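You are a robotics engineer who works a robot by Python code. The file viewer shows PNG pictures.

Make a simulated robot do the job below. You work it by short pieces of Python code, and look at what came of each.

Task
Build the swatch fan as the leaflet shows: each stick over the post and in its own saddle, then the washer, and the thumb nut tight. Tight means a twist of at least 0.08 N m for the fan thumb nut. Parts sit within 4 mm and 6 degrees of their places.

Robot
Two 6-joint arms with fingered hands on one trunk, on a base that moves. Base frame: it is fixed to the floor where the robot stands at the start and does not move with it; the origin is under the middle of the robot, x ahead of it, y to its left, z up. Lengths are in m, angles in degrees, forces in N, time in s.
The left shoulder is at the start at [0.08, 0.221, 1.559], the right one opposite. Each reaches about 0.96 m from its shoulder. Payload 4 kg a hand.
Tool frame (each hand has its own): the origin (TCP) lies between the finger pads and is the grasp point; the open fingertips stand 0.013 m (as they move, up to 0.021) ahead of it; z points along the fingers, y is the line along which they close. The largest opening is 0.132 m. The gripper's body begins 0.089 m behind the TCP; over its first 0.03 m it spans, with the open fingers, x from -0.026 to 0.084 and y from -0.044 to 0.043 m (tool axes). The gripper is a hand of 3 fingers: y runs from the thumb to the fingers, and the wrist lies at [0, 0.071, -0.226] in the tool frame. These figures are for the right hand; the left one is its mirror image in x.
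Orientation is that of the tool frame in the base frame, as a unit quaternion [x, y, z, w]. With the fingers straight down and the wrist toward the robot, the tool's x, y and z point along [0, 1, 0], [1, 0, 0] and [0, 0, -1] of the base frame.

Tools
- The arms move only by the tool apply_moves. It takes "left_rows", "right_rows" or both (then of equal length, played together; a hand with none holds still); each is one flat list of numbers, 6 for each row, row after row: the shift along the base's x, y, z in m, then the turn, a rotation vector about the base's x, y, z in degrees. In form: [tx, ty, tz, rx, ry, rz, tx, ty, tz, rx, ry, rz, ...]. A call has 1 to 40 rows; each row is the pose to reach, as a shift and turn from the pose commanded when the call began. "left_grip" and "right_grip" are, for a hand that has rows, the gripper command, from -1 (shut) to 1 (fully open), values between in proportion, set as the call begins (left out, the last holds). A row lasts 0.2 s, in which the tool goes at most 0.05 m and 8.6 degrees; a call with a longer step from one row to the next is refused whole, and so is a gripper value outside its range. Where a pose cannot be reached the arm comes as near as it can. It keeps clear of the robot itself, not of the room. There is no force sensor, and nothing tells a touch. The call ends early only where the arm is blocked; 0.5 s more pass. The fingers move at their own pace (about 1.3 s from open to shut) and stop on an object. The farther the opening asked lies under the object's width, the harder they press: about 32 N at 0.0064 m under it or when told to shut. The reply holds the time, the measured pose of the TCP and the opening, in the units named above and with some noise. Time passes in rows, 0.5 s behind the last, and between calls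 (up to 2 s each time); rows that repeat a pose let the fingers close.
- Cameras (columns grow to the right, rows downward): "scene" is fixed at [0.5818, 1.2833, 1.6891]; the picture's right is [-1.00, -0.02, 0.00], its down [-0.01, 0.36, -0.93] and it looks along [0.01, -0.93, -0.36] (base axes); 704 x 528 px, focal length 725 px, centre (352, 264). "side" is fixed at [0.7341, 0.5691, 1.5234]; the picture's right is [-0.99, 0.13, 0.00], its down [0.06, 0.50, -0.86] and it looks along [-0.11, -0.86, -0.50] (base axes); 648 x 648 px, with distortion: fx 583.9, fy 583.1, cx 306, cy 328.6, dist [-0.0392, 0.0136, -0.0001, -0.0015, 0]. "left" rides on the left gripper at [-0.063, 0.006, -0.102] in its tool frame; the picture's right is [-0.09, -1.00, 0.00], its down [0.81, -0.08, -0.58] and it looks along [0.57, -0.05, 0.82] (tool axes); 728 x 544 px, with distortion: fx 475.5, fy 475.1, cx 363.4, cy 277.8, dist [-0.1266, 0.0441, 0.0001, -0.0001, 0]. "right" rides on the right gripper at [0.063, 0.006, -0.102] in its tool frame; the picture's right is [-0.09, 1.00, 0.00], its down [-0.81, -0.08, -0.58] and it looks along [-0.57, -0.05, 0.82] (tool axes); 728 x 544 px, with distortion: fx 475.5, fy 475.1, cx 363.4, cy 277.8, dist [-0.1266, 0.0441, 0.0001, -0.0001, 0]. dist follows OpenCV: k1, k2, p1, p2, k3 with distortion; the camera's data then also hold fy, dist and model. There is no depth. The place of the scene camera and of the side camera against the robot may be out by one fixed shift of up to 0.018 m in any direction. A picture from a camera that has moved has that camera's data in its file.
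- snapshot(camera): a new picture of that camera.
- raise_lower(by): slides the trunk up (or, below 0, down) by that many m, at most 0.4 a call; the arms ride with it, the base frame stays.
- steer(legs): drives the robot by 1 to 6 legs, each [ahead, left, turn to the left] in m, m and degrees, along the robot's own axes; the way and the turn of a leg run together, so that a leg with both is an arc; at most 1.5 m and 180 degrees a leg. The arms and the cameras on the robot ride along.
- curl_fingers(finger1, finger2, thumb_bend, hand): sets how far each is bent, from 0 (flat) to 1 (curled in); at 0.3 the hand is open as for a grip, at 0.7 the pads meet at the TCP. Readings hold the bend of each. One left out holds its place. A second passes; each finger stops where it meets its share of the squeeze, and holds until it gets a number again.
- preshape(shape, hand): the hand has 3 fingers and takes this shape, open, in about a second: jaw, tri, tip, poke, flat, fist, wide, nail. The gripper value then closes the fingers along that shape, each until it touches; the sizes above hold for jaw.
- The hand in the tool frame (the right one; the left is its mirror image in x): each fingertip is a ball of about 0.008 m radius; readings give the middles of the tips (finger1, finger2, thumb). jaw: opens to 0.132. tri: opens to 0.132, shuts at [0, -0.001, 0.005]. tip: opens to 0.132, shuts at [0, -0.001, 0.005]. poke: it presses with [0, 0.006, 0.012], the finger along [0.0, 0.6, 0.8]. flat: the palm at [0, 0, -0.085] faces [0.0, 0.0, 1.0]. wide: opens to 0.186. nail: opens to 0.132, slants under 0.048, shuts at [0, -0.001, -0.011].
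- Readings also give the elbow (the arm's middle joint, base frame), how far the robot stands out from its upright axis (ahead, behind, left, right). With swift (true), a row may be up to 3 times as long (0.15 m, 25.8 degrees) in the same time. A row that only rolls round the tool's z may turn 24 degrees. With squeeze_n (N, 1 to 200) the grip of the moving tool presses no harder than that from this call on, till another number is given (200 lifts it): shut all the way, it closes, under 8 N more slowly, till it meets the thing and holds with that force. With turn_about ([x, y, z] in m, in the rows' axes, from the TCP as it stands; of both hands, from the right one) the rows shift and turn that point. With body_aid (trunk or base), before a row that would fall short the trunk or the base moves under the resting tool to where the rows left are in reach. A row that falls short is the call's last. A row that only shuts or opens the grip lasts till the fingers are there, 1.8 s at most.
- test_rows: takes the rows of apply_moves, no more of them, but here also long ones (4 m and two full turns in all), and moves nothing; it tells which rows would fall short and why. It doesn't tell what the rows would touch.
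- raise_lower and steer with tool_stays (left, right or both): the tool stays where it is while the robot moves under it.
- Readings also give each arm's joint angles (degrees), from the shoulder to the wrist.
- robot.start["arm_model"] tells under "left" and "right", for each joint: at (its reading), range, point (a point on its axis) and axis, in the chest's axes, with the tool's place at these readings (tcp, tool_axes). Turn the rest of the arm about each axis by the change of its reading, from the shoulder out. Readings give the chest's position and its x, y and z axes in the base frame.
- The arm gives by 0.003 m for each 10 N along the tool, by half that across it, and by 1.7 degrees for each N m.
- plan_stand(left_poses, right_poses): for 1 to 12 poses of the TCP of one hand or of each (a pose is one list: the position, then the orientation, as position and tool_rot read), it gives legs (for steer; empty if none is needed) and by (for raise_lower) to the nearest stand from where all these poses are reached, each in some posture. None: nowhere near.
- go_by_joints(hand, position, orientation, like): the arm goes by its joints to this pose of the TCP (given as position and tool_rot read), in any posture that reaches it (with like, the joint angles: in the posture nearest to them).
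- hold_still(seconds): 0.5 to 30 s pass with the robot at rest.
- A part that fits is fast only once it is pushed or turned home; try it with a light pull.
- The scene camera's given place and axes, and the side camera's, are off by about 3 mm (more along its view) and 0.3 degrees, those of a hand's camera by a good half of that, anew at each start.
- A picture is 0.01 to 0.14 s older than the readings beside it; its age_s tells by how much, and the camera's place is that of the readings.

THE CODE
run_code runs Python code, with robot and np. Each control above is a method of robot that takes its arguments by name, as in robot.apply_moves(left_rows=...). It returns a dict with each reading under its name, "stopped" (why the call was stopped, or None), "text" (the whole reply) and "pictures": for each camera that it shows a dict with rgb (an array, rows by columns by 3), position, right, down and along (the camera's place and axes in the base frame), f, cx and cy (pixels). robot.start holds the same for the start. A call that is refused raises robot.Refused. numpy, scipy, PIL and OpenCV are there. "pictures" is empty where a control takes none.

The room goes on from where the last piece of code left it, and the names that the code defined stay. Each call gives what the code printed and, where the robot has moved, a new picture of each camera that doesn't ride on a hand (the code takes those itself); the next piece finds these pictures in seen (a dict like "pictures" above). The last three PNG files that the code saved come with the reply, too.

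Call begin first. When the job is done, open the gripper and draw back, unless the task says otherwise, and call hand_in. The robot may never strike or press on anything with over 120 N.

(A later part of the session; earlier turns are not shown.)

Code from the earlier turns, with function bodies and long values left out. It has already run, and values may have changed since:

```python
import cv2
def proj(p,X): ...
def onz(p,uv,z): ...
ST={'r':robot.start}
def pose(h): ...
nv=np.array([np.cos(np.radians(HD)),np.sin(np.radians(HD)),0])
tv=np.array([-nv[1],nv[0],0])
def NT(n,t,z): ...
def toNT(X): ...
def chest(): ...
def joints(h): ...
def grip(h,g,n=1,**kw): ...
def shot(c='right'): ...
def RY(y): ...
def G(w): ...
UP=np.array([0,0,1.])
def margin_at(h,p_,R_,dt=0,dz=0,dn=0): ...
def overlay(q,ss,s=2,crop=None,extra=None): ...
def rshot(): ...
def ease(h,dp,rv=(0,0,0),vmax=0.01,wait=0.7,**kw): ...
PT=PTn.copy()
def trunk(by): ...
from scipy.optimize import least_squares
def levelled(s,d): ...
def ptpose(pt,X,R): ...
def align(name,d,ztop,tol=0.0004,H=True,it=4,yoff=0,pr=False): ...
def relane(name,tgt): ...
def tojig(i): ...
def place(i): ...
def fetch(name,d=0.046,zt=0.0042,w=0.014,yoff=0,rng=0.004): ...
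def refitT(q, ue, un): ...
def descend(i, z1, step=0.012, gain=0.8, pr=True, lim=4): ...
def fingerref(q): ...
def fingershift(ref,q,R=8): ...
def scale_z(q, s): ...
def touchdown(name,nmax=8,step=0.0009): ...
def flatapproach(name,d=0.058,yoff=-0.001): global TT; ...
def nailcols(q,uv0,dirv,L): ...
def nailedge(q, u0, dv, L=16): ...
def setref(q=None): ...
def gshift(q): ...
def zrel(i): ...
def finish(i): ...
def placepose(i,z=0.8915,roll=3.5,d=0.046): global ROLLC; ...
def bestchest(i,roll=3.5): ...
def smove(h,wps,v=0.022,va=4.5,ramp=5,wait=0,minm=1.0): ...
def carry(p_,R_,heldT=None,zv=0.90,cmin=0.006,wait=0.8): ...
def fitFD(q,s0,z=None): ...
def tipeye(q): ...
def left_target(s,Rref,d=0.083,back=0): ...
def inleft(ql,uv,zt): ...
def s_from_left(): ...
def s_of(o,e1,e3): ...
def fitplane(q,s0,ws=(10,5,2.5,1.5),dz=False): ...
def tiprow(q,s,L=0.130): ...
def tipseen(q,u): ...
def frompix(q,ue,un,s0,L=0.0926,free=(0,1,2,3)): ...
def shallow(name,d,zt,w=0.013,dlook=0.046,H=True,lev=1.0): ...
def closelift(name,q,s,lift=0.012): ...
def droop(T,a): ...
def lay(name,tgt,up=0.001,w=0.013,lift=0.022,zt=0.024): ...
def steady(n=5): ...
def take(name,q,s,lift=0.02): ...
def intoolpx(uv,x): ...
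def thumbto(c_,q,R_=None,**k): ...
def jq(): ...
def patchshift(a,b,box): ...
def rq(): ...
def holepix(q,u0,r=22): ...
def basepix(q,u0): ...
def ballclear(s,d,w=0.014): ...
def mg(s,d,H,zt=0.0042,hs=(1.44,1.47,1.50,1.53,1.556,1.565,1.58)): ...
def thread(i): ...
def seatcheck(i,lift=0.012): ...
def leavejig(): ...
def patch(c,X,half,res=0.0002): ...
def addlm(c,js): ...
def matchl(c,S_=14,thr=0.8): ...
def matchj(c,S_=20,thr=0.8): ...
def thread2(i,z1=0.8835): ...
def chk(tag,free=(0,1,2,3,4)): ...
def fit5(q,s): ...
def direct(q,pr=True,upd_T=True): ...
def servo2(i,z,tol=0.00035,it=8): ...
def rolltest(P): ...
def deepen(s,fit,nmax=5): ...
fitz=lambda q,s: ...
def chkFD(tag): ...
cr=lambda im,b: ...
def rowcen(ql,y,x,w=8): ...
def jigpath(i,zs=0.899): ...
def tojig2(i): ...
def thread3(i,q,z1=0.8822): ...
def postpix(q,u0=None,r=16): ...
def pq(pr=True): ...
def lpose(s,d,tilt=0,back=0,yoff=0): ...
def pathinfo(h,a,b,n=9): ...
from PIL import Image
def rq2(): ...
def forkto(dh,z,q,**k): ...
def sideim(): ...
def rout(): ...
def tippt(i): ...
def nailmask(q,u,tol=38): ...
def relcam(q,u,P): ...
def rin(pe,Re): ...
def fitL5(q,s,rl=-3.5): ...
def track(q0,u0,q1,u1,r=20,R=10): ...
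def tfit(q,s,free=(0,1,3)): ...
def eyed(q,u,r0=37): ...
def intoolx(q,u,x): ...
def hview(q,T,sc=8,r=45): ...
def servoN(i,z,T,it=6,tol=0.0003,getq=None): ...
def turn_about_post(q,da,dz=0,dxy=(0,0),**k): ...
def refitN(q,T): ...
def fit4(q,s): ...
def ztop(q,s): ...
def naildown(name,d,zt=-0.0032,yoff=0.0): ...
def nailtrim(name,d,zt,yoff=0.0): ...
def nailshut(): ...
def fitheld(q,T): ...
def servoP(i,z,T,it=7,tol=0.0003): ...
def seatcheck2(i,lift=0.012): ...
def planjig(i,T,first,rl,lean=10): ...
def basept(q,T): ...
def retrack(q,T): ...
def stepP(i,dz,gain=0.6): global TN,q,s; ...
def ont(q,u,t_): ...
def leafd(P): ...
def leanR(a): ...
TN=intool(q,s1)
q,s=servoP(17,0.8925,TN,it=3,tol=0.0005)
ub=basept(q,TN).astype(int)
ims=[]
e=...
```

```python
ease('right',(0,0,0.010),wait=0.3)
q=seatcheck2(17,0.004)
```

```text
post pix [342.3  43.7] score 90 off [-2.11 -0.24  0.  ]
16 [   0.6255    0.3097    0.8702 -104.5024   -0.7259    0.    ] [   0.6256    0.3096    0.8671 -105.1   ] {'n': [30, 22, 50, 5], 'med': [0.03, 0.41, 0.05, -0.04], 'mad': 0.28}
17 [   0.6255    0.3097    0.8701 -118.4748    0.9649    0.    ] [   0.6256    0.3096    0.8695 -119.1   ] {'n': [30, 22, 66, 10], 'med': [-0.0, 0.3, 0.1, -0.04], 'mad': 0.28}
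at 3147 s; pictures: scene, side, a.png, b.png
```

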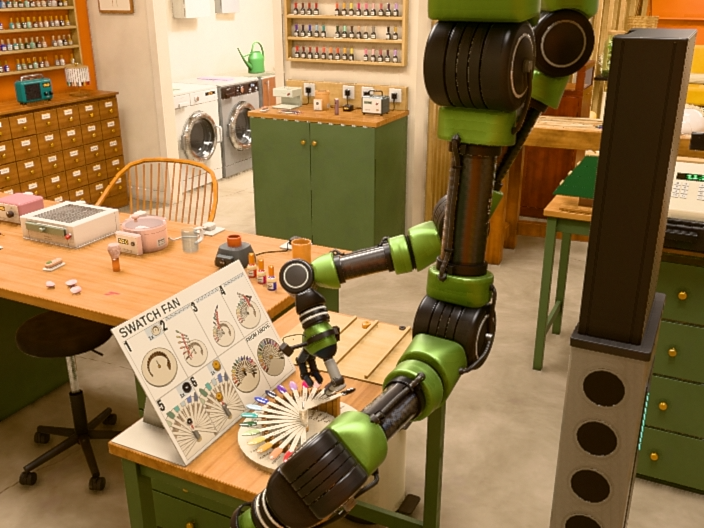

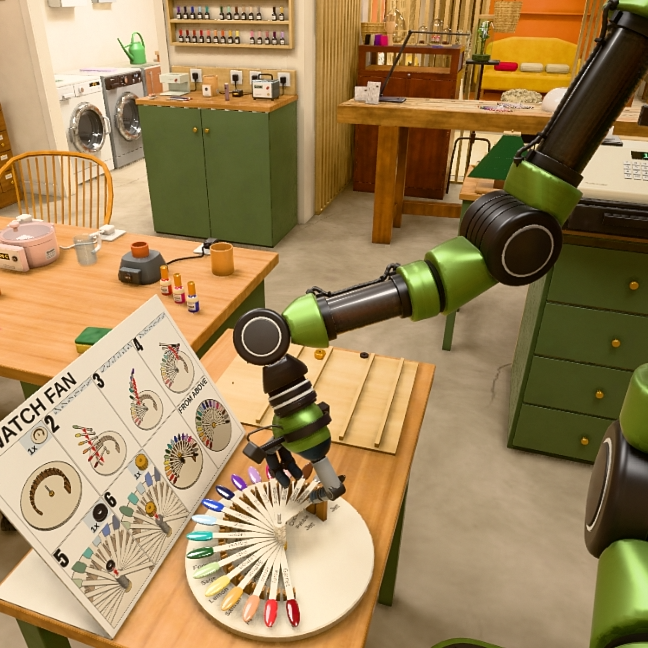

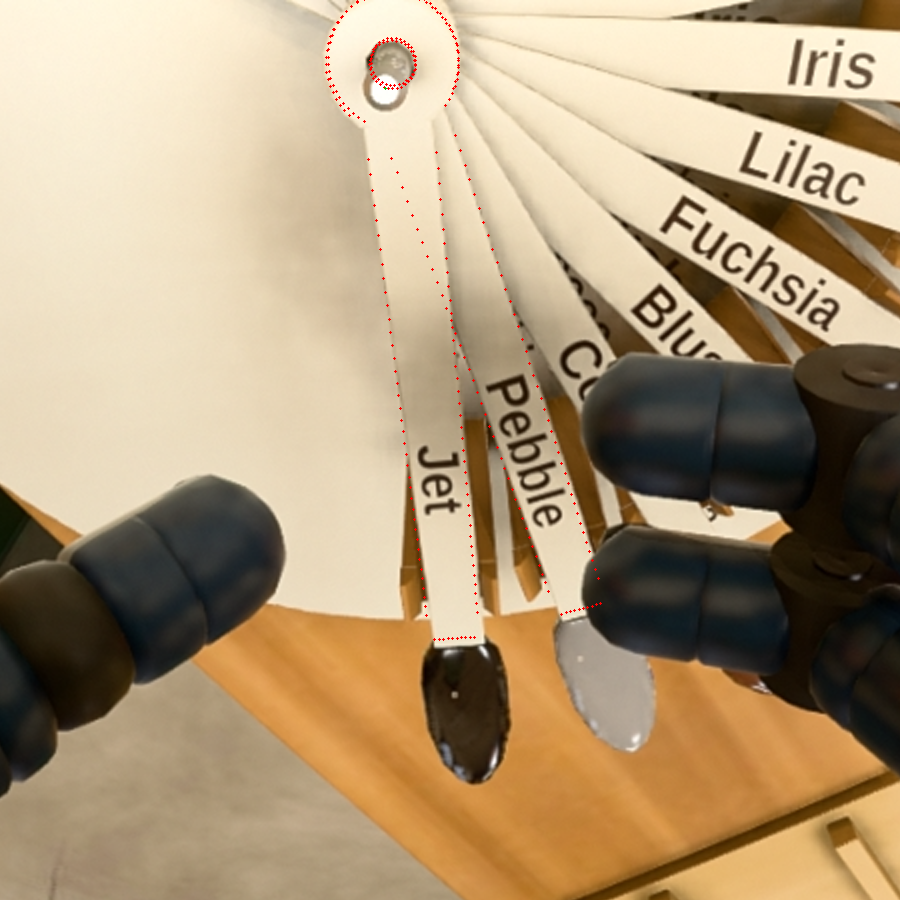

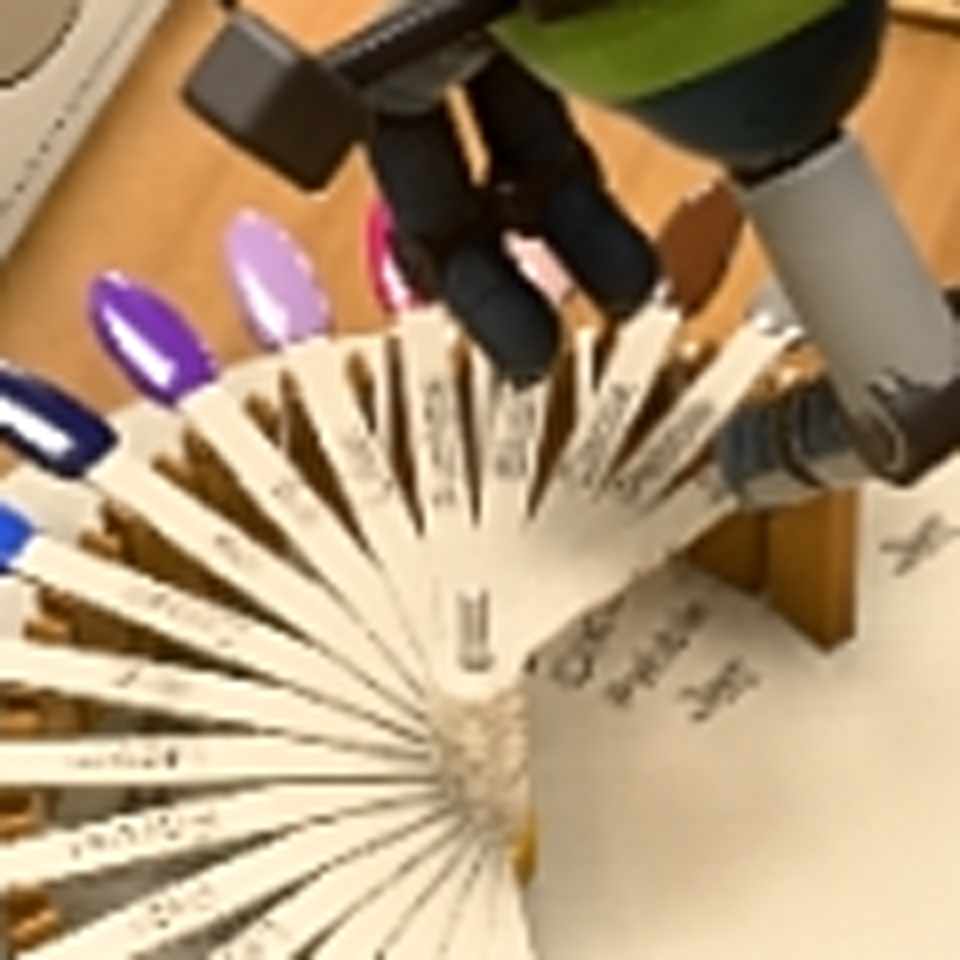

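```python
im=shot('side')['rgb']
Image.fromarray(cv2.resize(im[420:630,40:230],None,fx=5,fy=5,interpolation=cv2.INTER_CUBIC)).save('a.png')
import glob;print(sorted(glob.glob('*.png')))
```

```text
['a.png', 'b.png', 'c.png', 'err.png', 'l.png', 'r.png', 's.png']
at 3147 s; pictures: a.png
```

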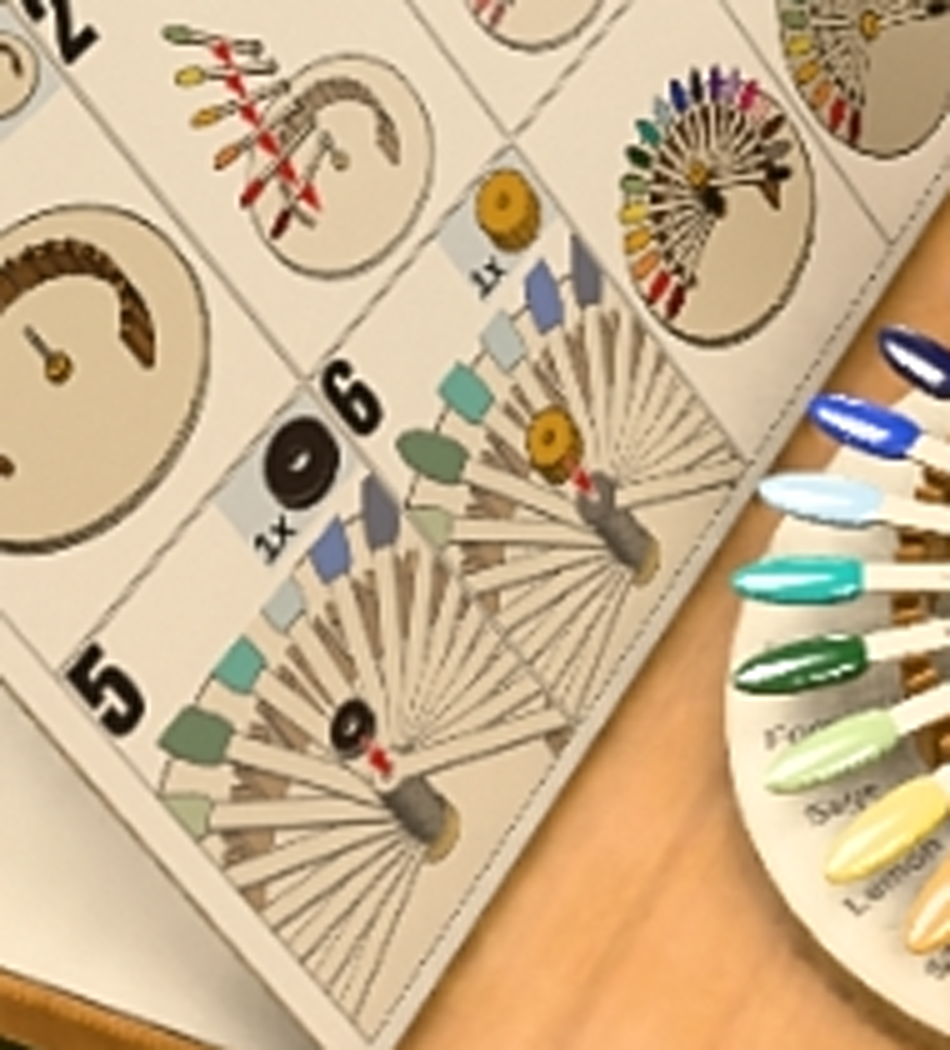

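```python
for P,name in((NT(0.637,-0.2375,0.805),'washer'),(NT(0.637,-0.2375,0.86),'washer hi'),(NT(0.728,-0.203,0.81),'nut'),(PT,'post'),(PT+UP*0.015,'post hi')):
    print(name)
    for y in(-180,-150,-120,-90,-60,-30,0,30,60,90,120,150):
        print('  ',y,[round(float(margin_at('right',P,RY(y),dz=h-chest()[0][2])[0])) for h in (1.44,1.47,1.50,1.53,1.556,1.576)], np.round(margin_at('right',P,RY(y))[1],0) if margin_at('right',P,RY(y))[1] is not None else None)
print([ (j['range']) for j in robot.start['arm_model']['right']['joints']] if 'joints' in robot.start['arm_model']['right'] else robot.start['arm_model']['right'])
```

```text
washer
   -180 [37, 40, 43, 47, 48, 42] [ 37.  10.   0.  53.  41. -37. 115.]
   -150 [38, 42, 46, 49, 41, 33] [ 40.  17.   0.  44.  47. -56.  84.]
   -120 [20, 24, 29, 34, 28, 15] [ 41.  28.   0.  24.  43. -68.  57.]
   -90 [5, 10, 16, 23, -99, -99] None
   -60 [-4, 2, 9, 8, -99, -99] None
   -30 [-7, 0, 8, -99, -99, -99] None
   0 [-3, 3, 10, 11, -99, -99] None
   30 [7, 12, 17, 24, 8, -99] None
   60 [22, 27, 31, 36, 30, 18] [ 23.  26.   0.  29. -43. -68. -61.]
   90 [40, 45, 49, 50, 42, 34] [ 24.  16.   0.  45. -47. -53. -87.]
   120 [32, 35, 38, 42, 46, 42] [  27.   10.    0.   54.  -38.  -35. -121.]
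   150 [-5, -5, -4, -4, -3, -3] [ 32.   8.   0.  56.   4. -24. 175.]
washer hi
   -180 [32, 35, 37, 40, 43, 46] [ 37.   5.   0.  70.  33. -46. 126.]
   -150 [31, 35, 39, 43, 47, 50] [ 40.  11.   0.  63.  42. -65.  94.]
   -120 [13, 17, 21, 25, 29, 33] [ 41.  18.   0.  53.  40. -82.  69.]
   -90 [-3, 2, 6, 11, 16, 21] [ 39.  26.   0.  41.  30. -94.  46.]
   -60 [-14, -9, -3, 3, 10, 16] [ 36.  33.   0.  27.  16. -98.  21.]
   -30 [-17, -12, -6, 1, 8, 10] [ 32.  38.   0.  18.  -1. -96.  -1.]
   0 [-13, -8, -2, 4, 10, 16] [ 28.  32.   0.  29. -18. -98. -24.]
   30 [-1, 3, 8, 13, 18, 22] [ 25.  24.   0.  42. -32. -92. -49.]
   60 [15, 19, 23, 27, 31, 34] [ 23.  17.   0.  55. -40. -80. -73.]
   90 [33, 37, 41, 45, 49, 52] [ 24.  10.   0.  64. -41. -63. -98.]
   120 [28, 30, 32, 35, 38, 41] [  27.    5.    0.   70.  -30.  -44. -131.]
   150 [-5, -5, -5, -5, -4, -4] [ 32.   3.   0.  72.   3. -36. 176.]
nut
   -180 [26, 29, 32, 36, 33, 23] [ 27.  24.   0.  34.  41. -27. 121.]
   -150 [46, 50, 44, 34, 22, -99] None
   -120 [29, 33, 32, 16, -99, -99] None
   -90 [15, 21, 4, -99, -99, -99] None
   -60 [7, -99, -99, -99, -99, -99] None
   -30 [5, -99, -99, -99, -99, -99] None
   0 [6, -99, -99, -99, -99, -99] None
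   30 [10, 18, -99, -99, -99, -99] None
   60 [22, 27, 24, -99, -99, -99] None
   90 [38, 43, 40, 28, 10, -99] None
   120 [43, 46, 49, 40, 30, 18] [  18.   27.    0.   28.  -50.  -34. -100.]
   150 [2, 3, 4, 6, 8, 11] [  22.   22.    0.   37.  -15.  -20. -160.]
post
   -180 [38, 41, 44, 47, 49, 52] [ -46.   10.    0.   69.  -35.  -54. -120.]
   -150 [4, 5, 6, 7, 8, 9] [ -41.    7.    0.   72.  -11.  -40. -163.]
   -120 [17, 19, 21, 23, 25, 27] [-36.   8.   0.  71.  22. -44. 145.]
   -90 [35, 39, 43, 48, 51, 54] [-33.  12.   0.  66.  39. -60. 108.]
   -60 [18, 22, 26, 30, 34, 37] [-31.  19.   0.  57.  41. -78.  81.]
   -30 [1, 5, 10, 14, 19, 23] [-32.  27.   0.  44.  35. -92.  57.]
   0 [-12, -7, -2, 4, 10, 16] [-35.  36.   0.  28.  22. -98.  31.]
   30 [-18, -13, -7, 0, 7, -99] None
   60 [-17, -12, -6, 1, 8, 6] None
   90 [-7, -3, 2, 7, 12, 18] [-46.  32.   0.  35. -27. -97. -41.]
   120 [7, 11, 15, 19, 24, 27] [-48.  24.   0.  49. -38. -87. -66.]
   150 [24, 28, 32, 36, 40, 43] [-48.  16.   0.  61. -41. -72. -90.]
post hi
   -180 [37, 40, 42, 45, 48, 50] [ -46.    9.    0.   72.  -33.  -56. -122.]
   -150 [4, 5, 5, 6, 7, 8] [ -41.    6.    0.   76.  -10.  -43. -164.]
   -120 [17, 18, 20, 22, 24, 25] [-36.   7.   0.  75.  21. -46. 146.]
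   -90 [33, 37, 41, 46, 49, 52] [-33.  11.   0.  70.  38. -62. 110.]
   -60 [16, 20, 24, 28, 31, 34] [-31.  18.   0.  61.  41. -80.  83.]
   -30 [-1, 3, 7, 12, 16, 20] [-32.  25.   0.  49.  35. -95.  59.]
   0 [-14, -9, -4, 1, 6, 11] [ -35.   32.    0.   37.   22. -103.   33.]
   30 [-21, -16, -10, -4, 3, 9] [ -38.   37.    0.   28.    6. -105.    8.]
   60 [-19, -14, -9, -3, 3, 9] [ -42.   36.    0.   30.  -12. -105.  -17.]
   90 [-10, -5, -1, 4, 9, 14] [ -46.   30.    0.   42.  -27. -101.  -43.]
   120 [5, 9, 13, 17, 21, 24] [-48.  22.   0.  54. -38. -90. -68.]
   150 [22, 26, 30, 34, 38, 41] [-48.  15.   0.  65. -41. -74. -92.]
{'at': [58.97, 11.56, 0.0, 79.76, -35.91, -110.36, -66.03], 'range': [[-107.0, 107.0], [-66.0, 124.0], [0.0, 0.0], [2.0, 147.0], [-164.0, 164.0], [-115.0, 115.0], [-172.0, 172.0]], 'point': [[0.0753, -0.2183, 0.1043], [0.0756, -0.2185, 0.0007], [0.0875, -0.2379, -0.1095], [0.1345, -0.3153, -0.3588], [0.1915, -0.4098, -0.3939], [0.3113, -0.609, -0.3879], [0.2666, -0.6091, -0.4417]], 'axis': [[0.0028, -0.0015, -1.0], [-0.8569, -0.5155, -0.0016], [0.0, 0.0, 0.0], [-0.8569, -0.5155, -0.0016], [0.5153, -0.8566, 0.0258], [-0.7027, -0.4051, 0.5849], [-0.6393, -0.0016, -0.769]], 'slides': [False, False, False, False, False, False, False], 'tcp': [0.2416, -0.6095, -0.6138], 'tool_axes': [[0.0, 1.0, -0.002], [1.0, 0.0, 0.0046], [0.0046, -0.002, -1.0]]}
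at 3147 s; pictures: none, as the robot has not moved
```

```python
p0,R0=pose('right')
smove('right',[(p0+UP*0.015,R0),(NT(0.60,0.27,0.92),RY(-60)),(NT(0.62,0.15,0.92),RY(-90))],v=0.03,va=7,wait=0.3)
trunk(1.52-chest()[0][2])
smove('right',[(NT(0.64,0.0,0.90),RY(-90)),(NT(0.637,-0.2375,0.86),RY(-90))],v=0.035,va=7,wait=0.8)
q=rshot();Image.fromarray(cv2.resize(q['rgb'],None,fx=2,fy=2,interpolation=cv2.INTER_CUBIC)).save('a.png');print(joints('right'))
```

```text
chest [0.1764 0.2208 1.5226] [0.6212 0.1488 0.9201] [-12.3  -1.1   0.   97.4  39.  -87.3 103.8]
[  39.    18.8    0.    61.8   31.4 -105.7   52.7]
at 3157 s; pictures: scene, side, a.png
```

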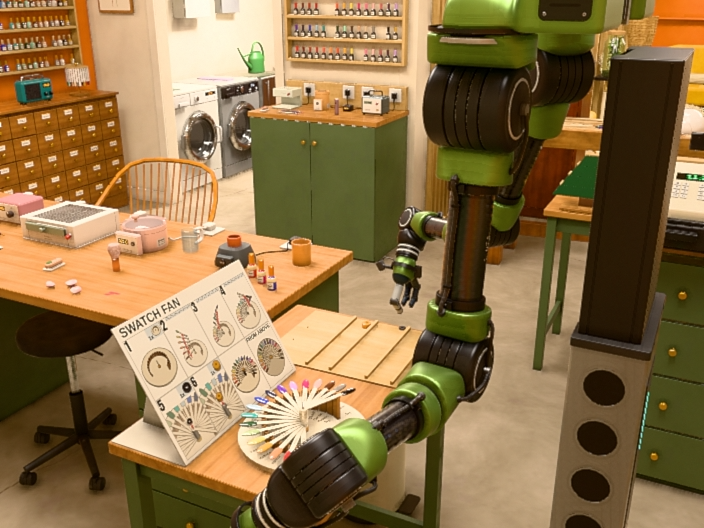

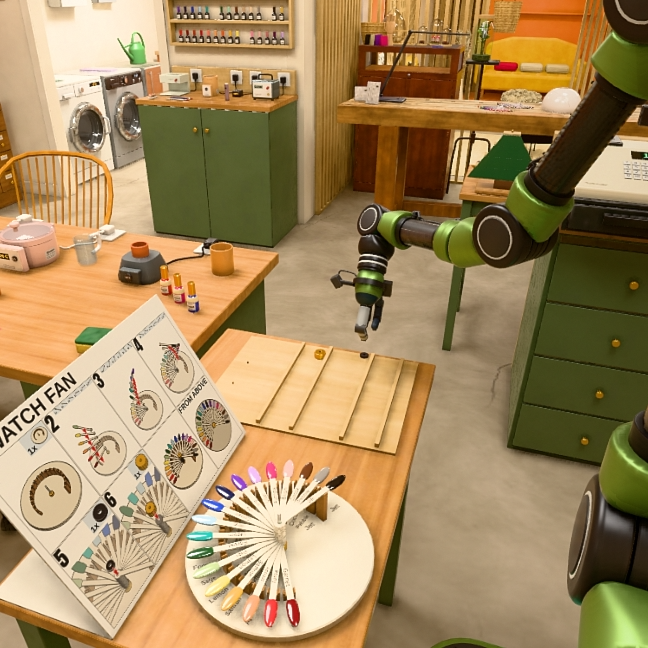

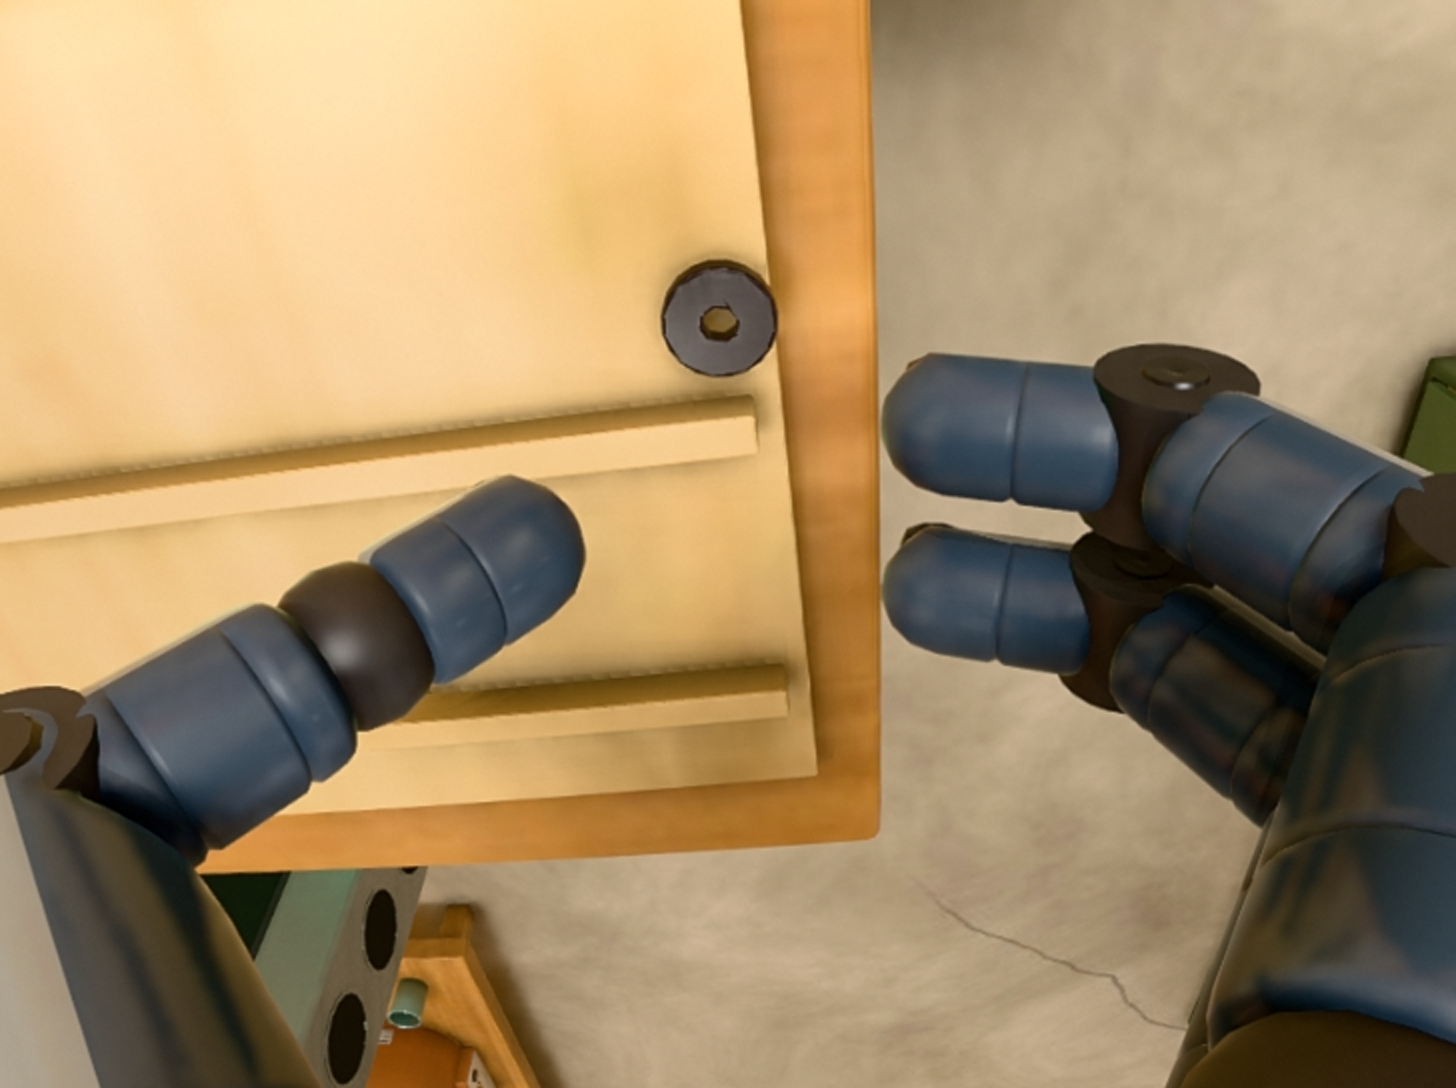

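```python
qa=q
ease('right',nv*(-0.03)+UP*(-0.02),wait=0.8)
qb=rshot()
def crop(q,P,r=45,sc=8,extra=None):
    u=proj(q,P)[0].astype(int);return overlay(q,[],s=sc,crop=(max(0,u[0]-r),max(0,u[1]-r),max(0,u[0]-r)+2*r,max(0,u[1]-r)+2*r),extra=extra),u
Pw=onz(qa,np.array([[359.5,161]]),0.809)[0];print(toNT(Pw))
A,ua=crop(qa,Pw);B,ub_=crop(qb,Pw);print(ua,ub_)
Image.fromarray(np.hstack([A,B])).save('a.png')
Image.fromarray(cv2.resize(qb['rgb'],None,fx=2,fy=2,interpolation=cv2.INTER_CUBIC)).save('b.png')
```

```text
[ 0.6366 -0.2375  0.809 ]
[359 161] [349  79]
at 3160 s; pictures: scene, side, a.png, b.png
```

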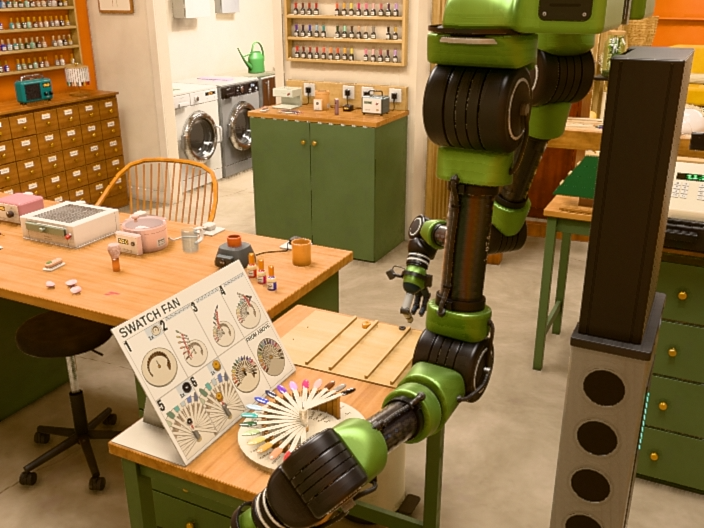

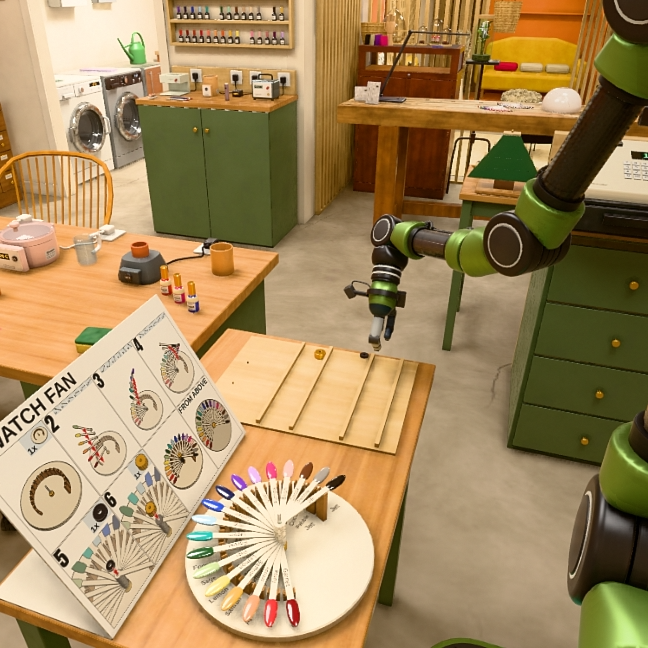

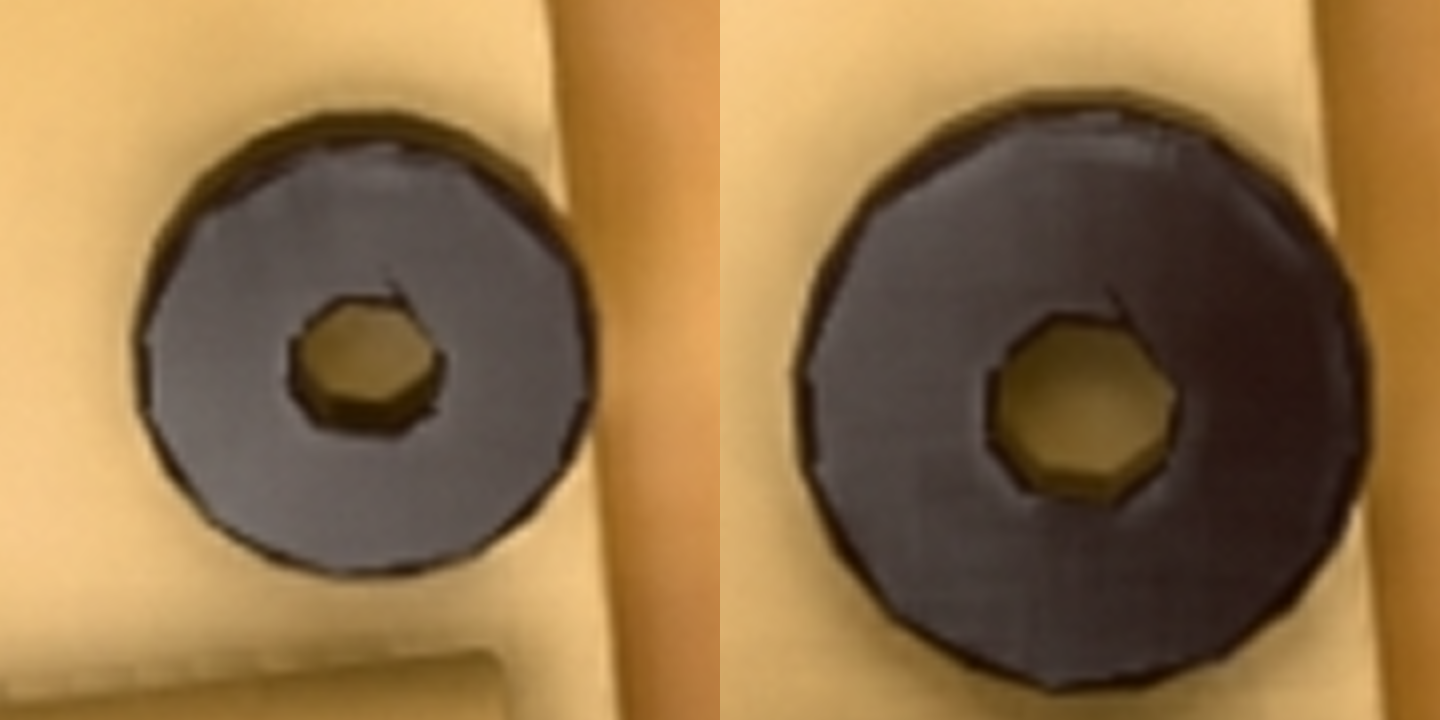

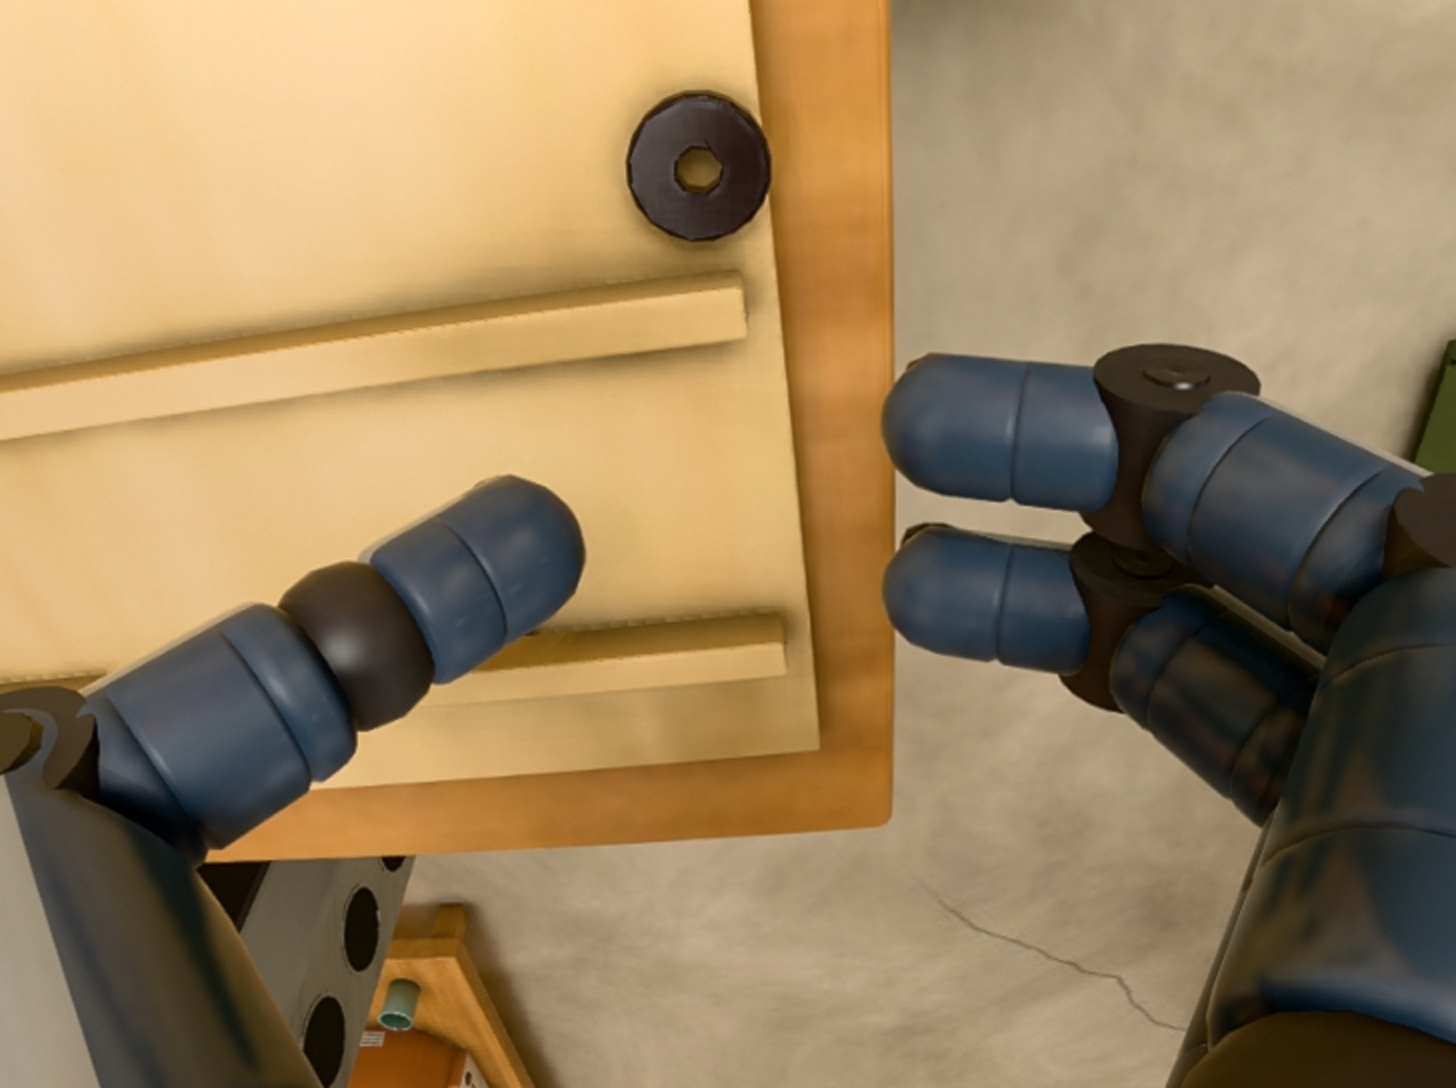

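```python
from scipy.ndimage import map_coordinates, gaussian_filter
def cylpts(q,c,ax,R,h,n=72,rh=None):
    ax=ax/np.linalg.norm(ax);e1=np.cross(ax,[0.3,1,0]);e1/=np.linalg.norm(e1);e2=np.cross(ax,e1)
    a=np.linspace(0,2*np.pi,n,endpoint=False);rad=np.cos(a)[:,None]*e1+np.sin(a)[:,None]*e2
    near=((q['position']-(c+R*rad))*rad).sum(1)>0
    P=c+R*rad-near[:,None]*ax*h
    if rh:
        rad2=rad[::3];near2=((q['position']-(c+rh*rad2))*rad2).sum(1)>0
        P=np.vstack([P,c+rh*rad2-(~near2)[:,None]*ax*h]);rad=np.vstack([rad,-rad2])
    return P,rad
def cyledges(q,P,rad,w,ch=None,thr=12,sign=1):
    g=q['rgb'].astype(float);g=g[...,0] if ch is None else ch(g);g=gaussian_filter(g,0.6)
    u=proj(q,P);nn=proj(q,P+rad*0.0005)-u;nn/=np.linalg.norm(nn,axis=1)[:,None]
    ts=np.arange(-w-1,w+1.01,0.25);X=u[:,None,:]+ts[None,:,None]*nn[:,None,:]
    v=map_coordinates(g,[X[...,1],X[...,0]],order=1);d=sign*(v[:,8:]-v[:,:-8]);tt=ts[4:-4]
    j=d.argmax(1);ok=(d.max(1)>thr*2)&(j>0)&(j<len(tt)-1)
    return u+tt[j][:,None]*nn,nn,ok
def fitcyl(qs,x0,free=(0,1,2),ws=(8,4,2),rh=None,ch=None,thr=20,sign=1,mask=None):
    # x = n,t,ztop,R,h,tilt_n,tilt_t (m, rad/20)
    if isinstance(qs,dict): qs=[qs]
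    x=np.array(x0,float);free=list(free)
    def mod(q,x): return cylpts(q,NT(*x[:3]),UP+nv*x[5]*20+tv*x[6]*20,x[3],x[4],rh=rh)
    for w in ws:
        E=[]
        for q in qs:
            P,rad=mod(q,x);e,nn,ok=cyledges(q,P,rad,w,ch,thr,sign)
            if mask is not None: ok&=mask(q,e)
            E.append((e,nn,ok))
        def f(y):
            t=x.copy();t[free]=y*1e-3
            return np.concatenate([((proj(q,mod(q,t)[0])-e)*nn).sum(1)[ok] for q,(e,nn,ok) in zip(qs,E)])
        so=least_squares(f,x[free]*1e3,loss='cauchy' if w<5 else 'soft_l1',f_scale=0.4 if w<5 else 1);x[free]=so.x*1e-3
    r=f(so.x);return x,dict(n=len(r),mad=round(float(np.median(np.abs(r))),2)),[mod(q,x)[0] for q in qs]
xw,inf,Ps=fitcyl([qa,qb],[0.6366,-0.2375,0.809,0.0095,0.003,0,0],free=(0,1,2,3,4),rh=0.003);print(xw*1000,inf)
for q_ in(qa,qb): print(fitcyl(q_,xw,free=(0,1,3,4),rh=0.003)[0]*1000)
Image.fromarray(np.hstack([crop(qa,Pw,extra=Ps[0])[0],crop(qb,Pw,extra=Ps[1])[0]])).save('a.png')
for nm,u,z in(('rail end near top',(372,143.5),0.8158),('rail end far top',(373,169),0.8158),('rail near top mid',(200,165),0.8158),('board edge',(379,40),0.806),('board edge',(392,150),0.806),('table edge',(445,100),0.803)):
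    print(nm,toNT(onz(qb,np.array([u]),z)[0]))
```

```text
[ 633.545  -236.8373  801.7194   10.2621    4.286     0.        0.    ] {'n': 158, 'mad': 0.29}
[ 633.5608 -237.0342  801.7194   10.3212    4.23      0.        0.    ]
[ 633.6118 -236.7235  801.7194   10.2845    3.1229    0.        0.    ]
rail end near top [ 0.6205 -0.2419  0.8158]
rail end far top [ 0.6132 -0.2416  0.8158]
rail near top mid [ 0.6194 -0.1933  0.8158]
board edge [ 0.6454 -0.2461  0.806 ]
board edge [ 0.6146 -0.2475  0.806 ]
table edge [ 0.6272 -0.2637  0.803 ]
at 3160 s; pictures: a.png
```

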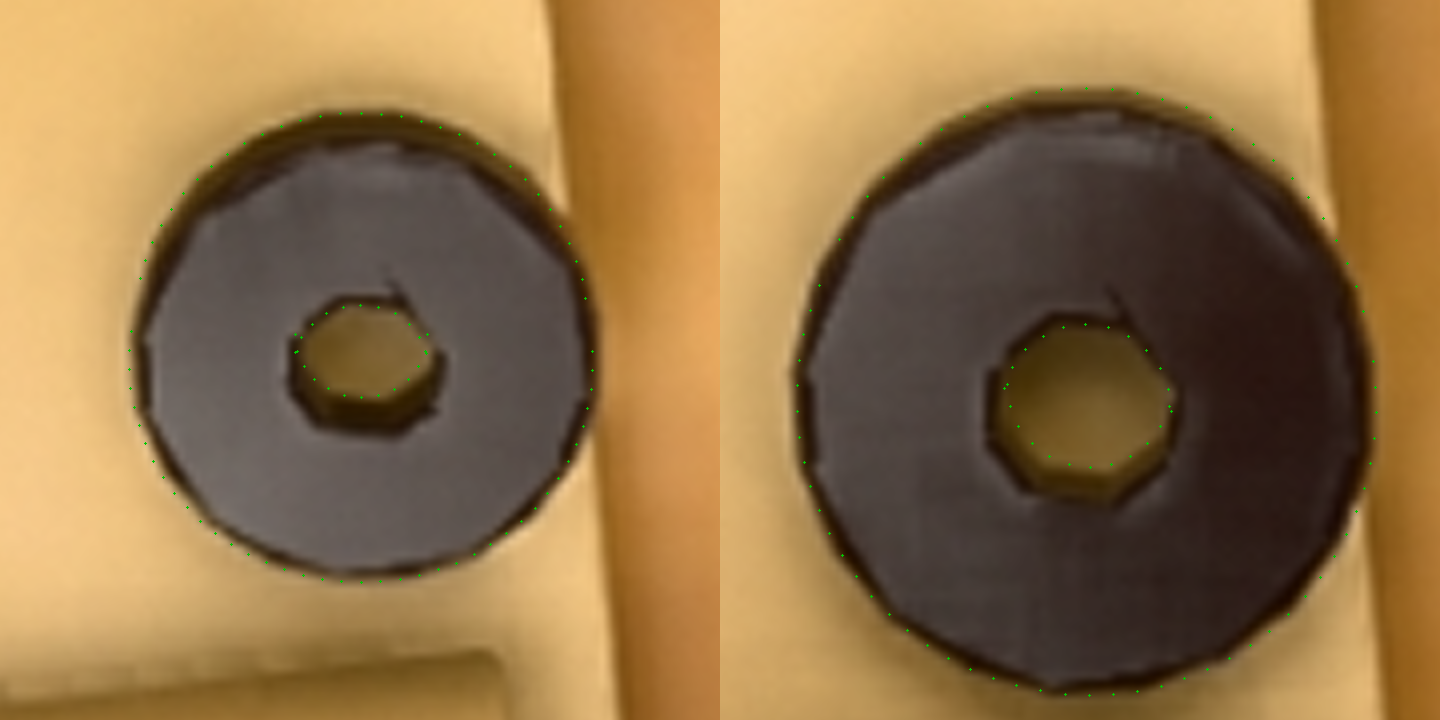

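```python
grip('right',G(0.022),n=4,squeeze_n=20)
smove('right',[(NT(0.6375,-0.2375,0.828),RY(-82))],v=0.012,va=4,wait=0.8)
qc=rshot();print((np.array(ST['r']['right_fingertips'])*1000).round(1).tolist(),joints('right'))
x1,inf,Ps=fitcyl([qa,qb,qc],[0.6366,-0.2375,0.809,0.0096,0.004,0,0],free=(0,1,2,3,4),rh=0.003);print(x1*1000,inf)
for q_ in(qa,qb,qc): print(fitcyl(q_,[0.6366,-0.2375,0.809,0.0096,0.004,0,0],free=(0,1,2),rh=0.003)[0]*1000,toNT(q_['tp']))
Image.fromarray(overlay(qc,[],s=2,extra=Ps[2])).save('a.png')
```

```text
[[12.0, 18.9, -10.8], [-12.3, 17.7, -11.5], [0.5, -20.5, -12.2]] [  37.8   22.9    0.    49.9   27.1 -102.6   42.8]
[ 633.6144 -236.8582  802.074    10.2291    4.3907    0.        0.    ] {'n': 186, 'mad': 0.37}
[ 637.8626 -237.4921  812.8243    9.6       4.        0.        0.    ] [ 0.6364 -0.2385  0.8607]
[ 635.4139 -237.1021  810.2923    9.6       4.        0.        0.    ] [ 0.605  -0.238   0.8398]
[ 638.3202 -238.0585  810.7998    9.6       4.        0.        0.    ] [ 0.6385 -0.2371  0.8281]
at 3164 s; pictures: scene, side, a.png
```

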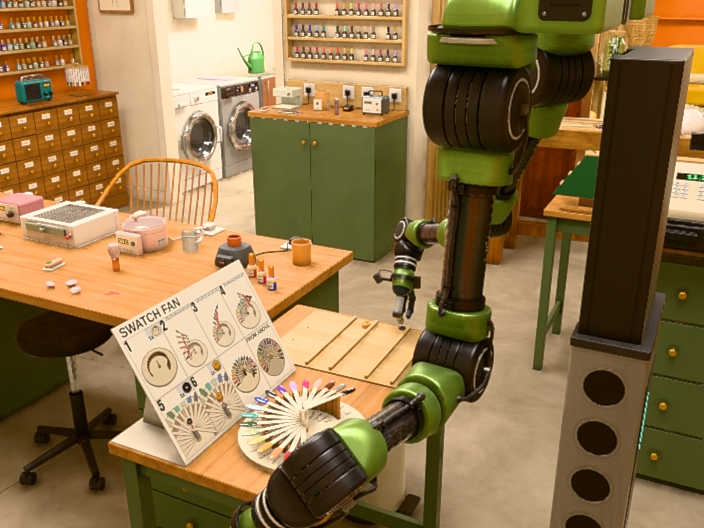

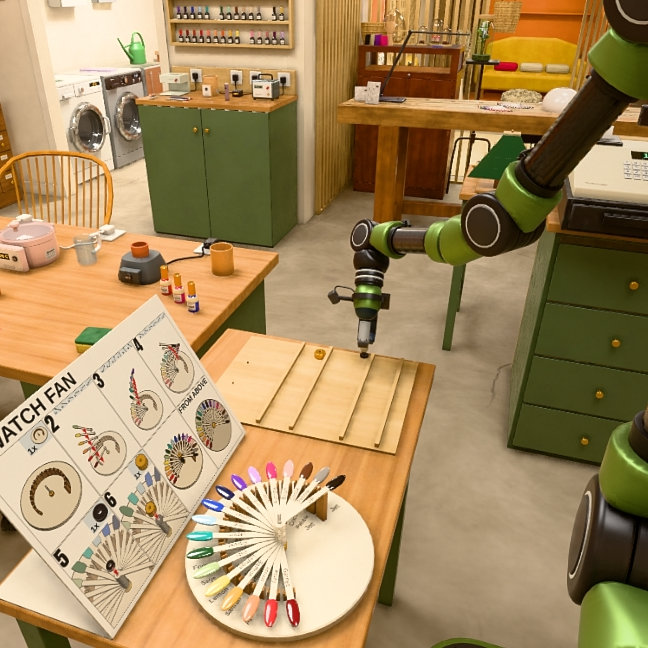

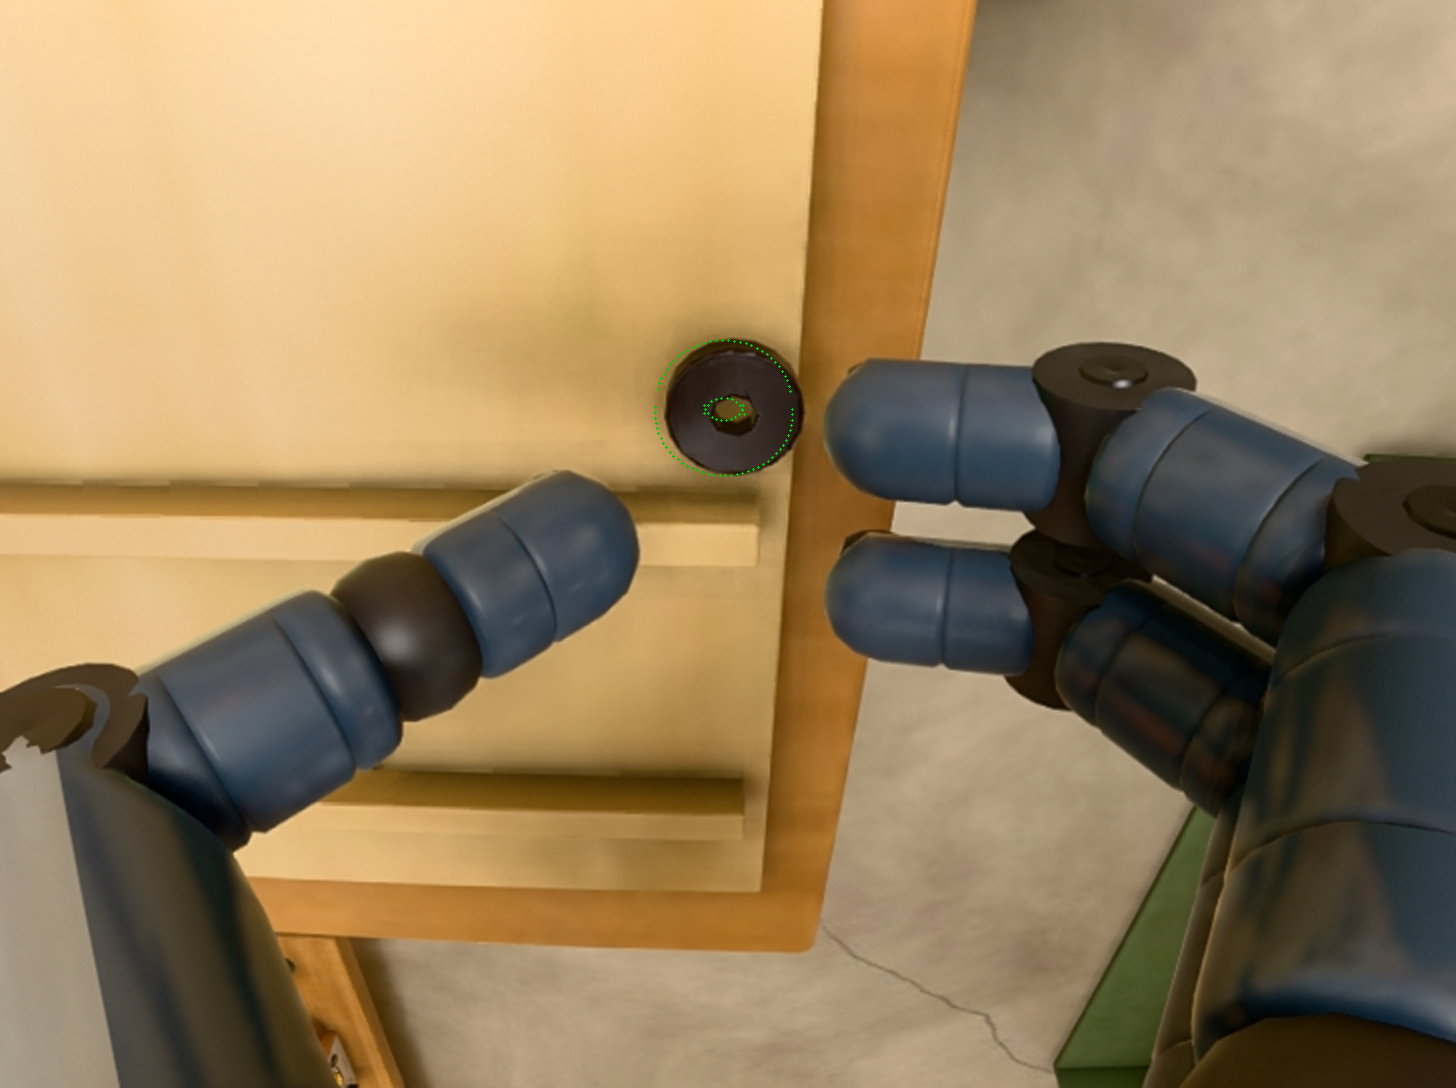

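```python
RW=0.0098;HW=0.004
XW=np.array([0.6375,-0.238,0.8085,RW,HW,0,0])
def tips(): return (np.array(ST['r']['right_fingertips'])*1000).round(1).tolist()
def wlook(ws=(6,3,2),**kw):
    global XW
    q=rshot();x,inf,Ps=fitcyl(q,XW,free=(0,1,2),ws=ws,**kw);XW=x;w=q['TR'].T@(NT(*x[:3])-q['tp'])
    print('washer',(x[:3]*1000).round(1),inf,'in tool',(w*1000).round(1),'tcp z %.4f'%q['tp'][2],tips());return q,w,Ps[0]
q,w,P_=wlook(ws=(10,5,2))
ims=[]
for zt in(0.008,0.002,-0.001):
    dp=q['TR']@(w-np.array([-0.0005,-0.0005,zt]));ease('right',dp,wait=0.7,vmax=0.004)
    q,w,P_=wlook();ims.append(overlay(q,[],s=3,crop=(280,140,450,380),extra=P_))
Image.fromarray(np.hstack(ims)).save('a.png')
```

```text
washer [ 637.2 -238.1  808.5] {'n': 72, 'mad': 0.2} in tool [-1.4  0.9 19.6] tcp z 0.8281 [[12.0, 18.9, -10.8], [-12.3, 17.7, -11.5], [0.5, -20.5, -12.2]]
washer [ 636.  -237.5  809.2] {'n': 67, 'mad': 0.19} in tool [-1.  -0.8  8.3] tcp z 0.8175 [[12.0, 18.9, -10.8], [-12.3, 17.7, -11.5], [0.5, -20.5, -12.2]]
washer [ 635.9 -238.8  808.4] {'n': 64, 'mad': 0.18} in tool [-0.1 -0.1  1.7] tcp z 0.8101 [[12.0, 18.9, -10.8], [-12.3, 17.7, -11.5], [0.5, -20.5, -12.2]]
washer [ 635.5 -237.6  808.4] {'n': 61, 'mad': 0.21} in tool [-0.8 -0.7 -0.8] tcp z 0.8076 [[12.0, 18.9, -10.8], [-12.3, 17.7, -11.5], [0.5, -20.5, -12.2]]
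at 3170 s; pictures: scene, side, a.png
```

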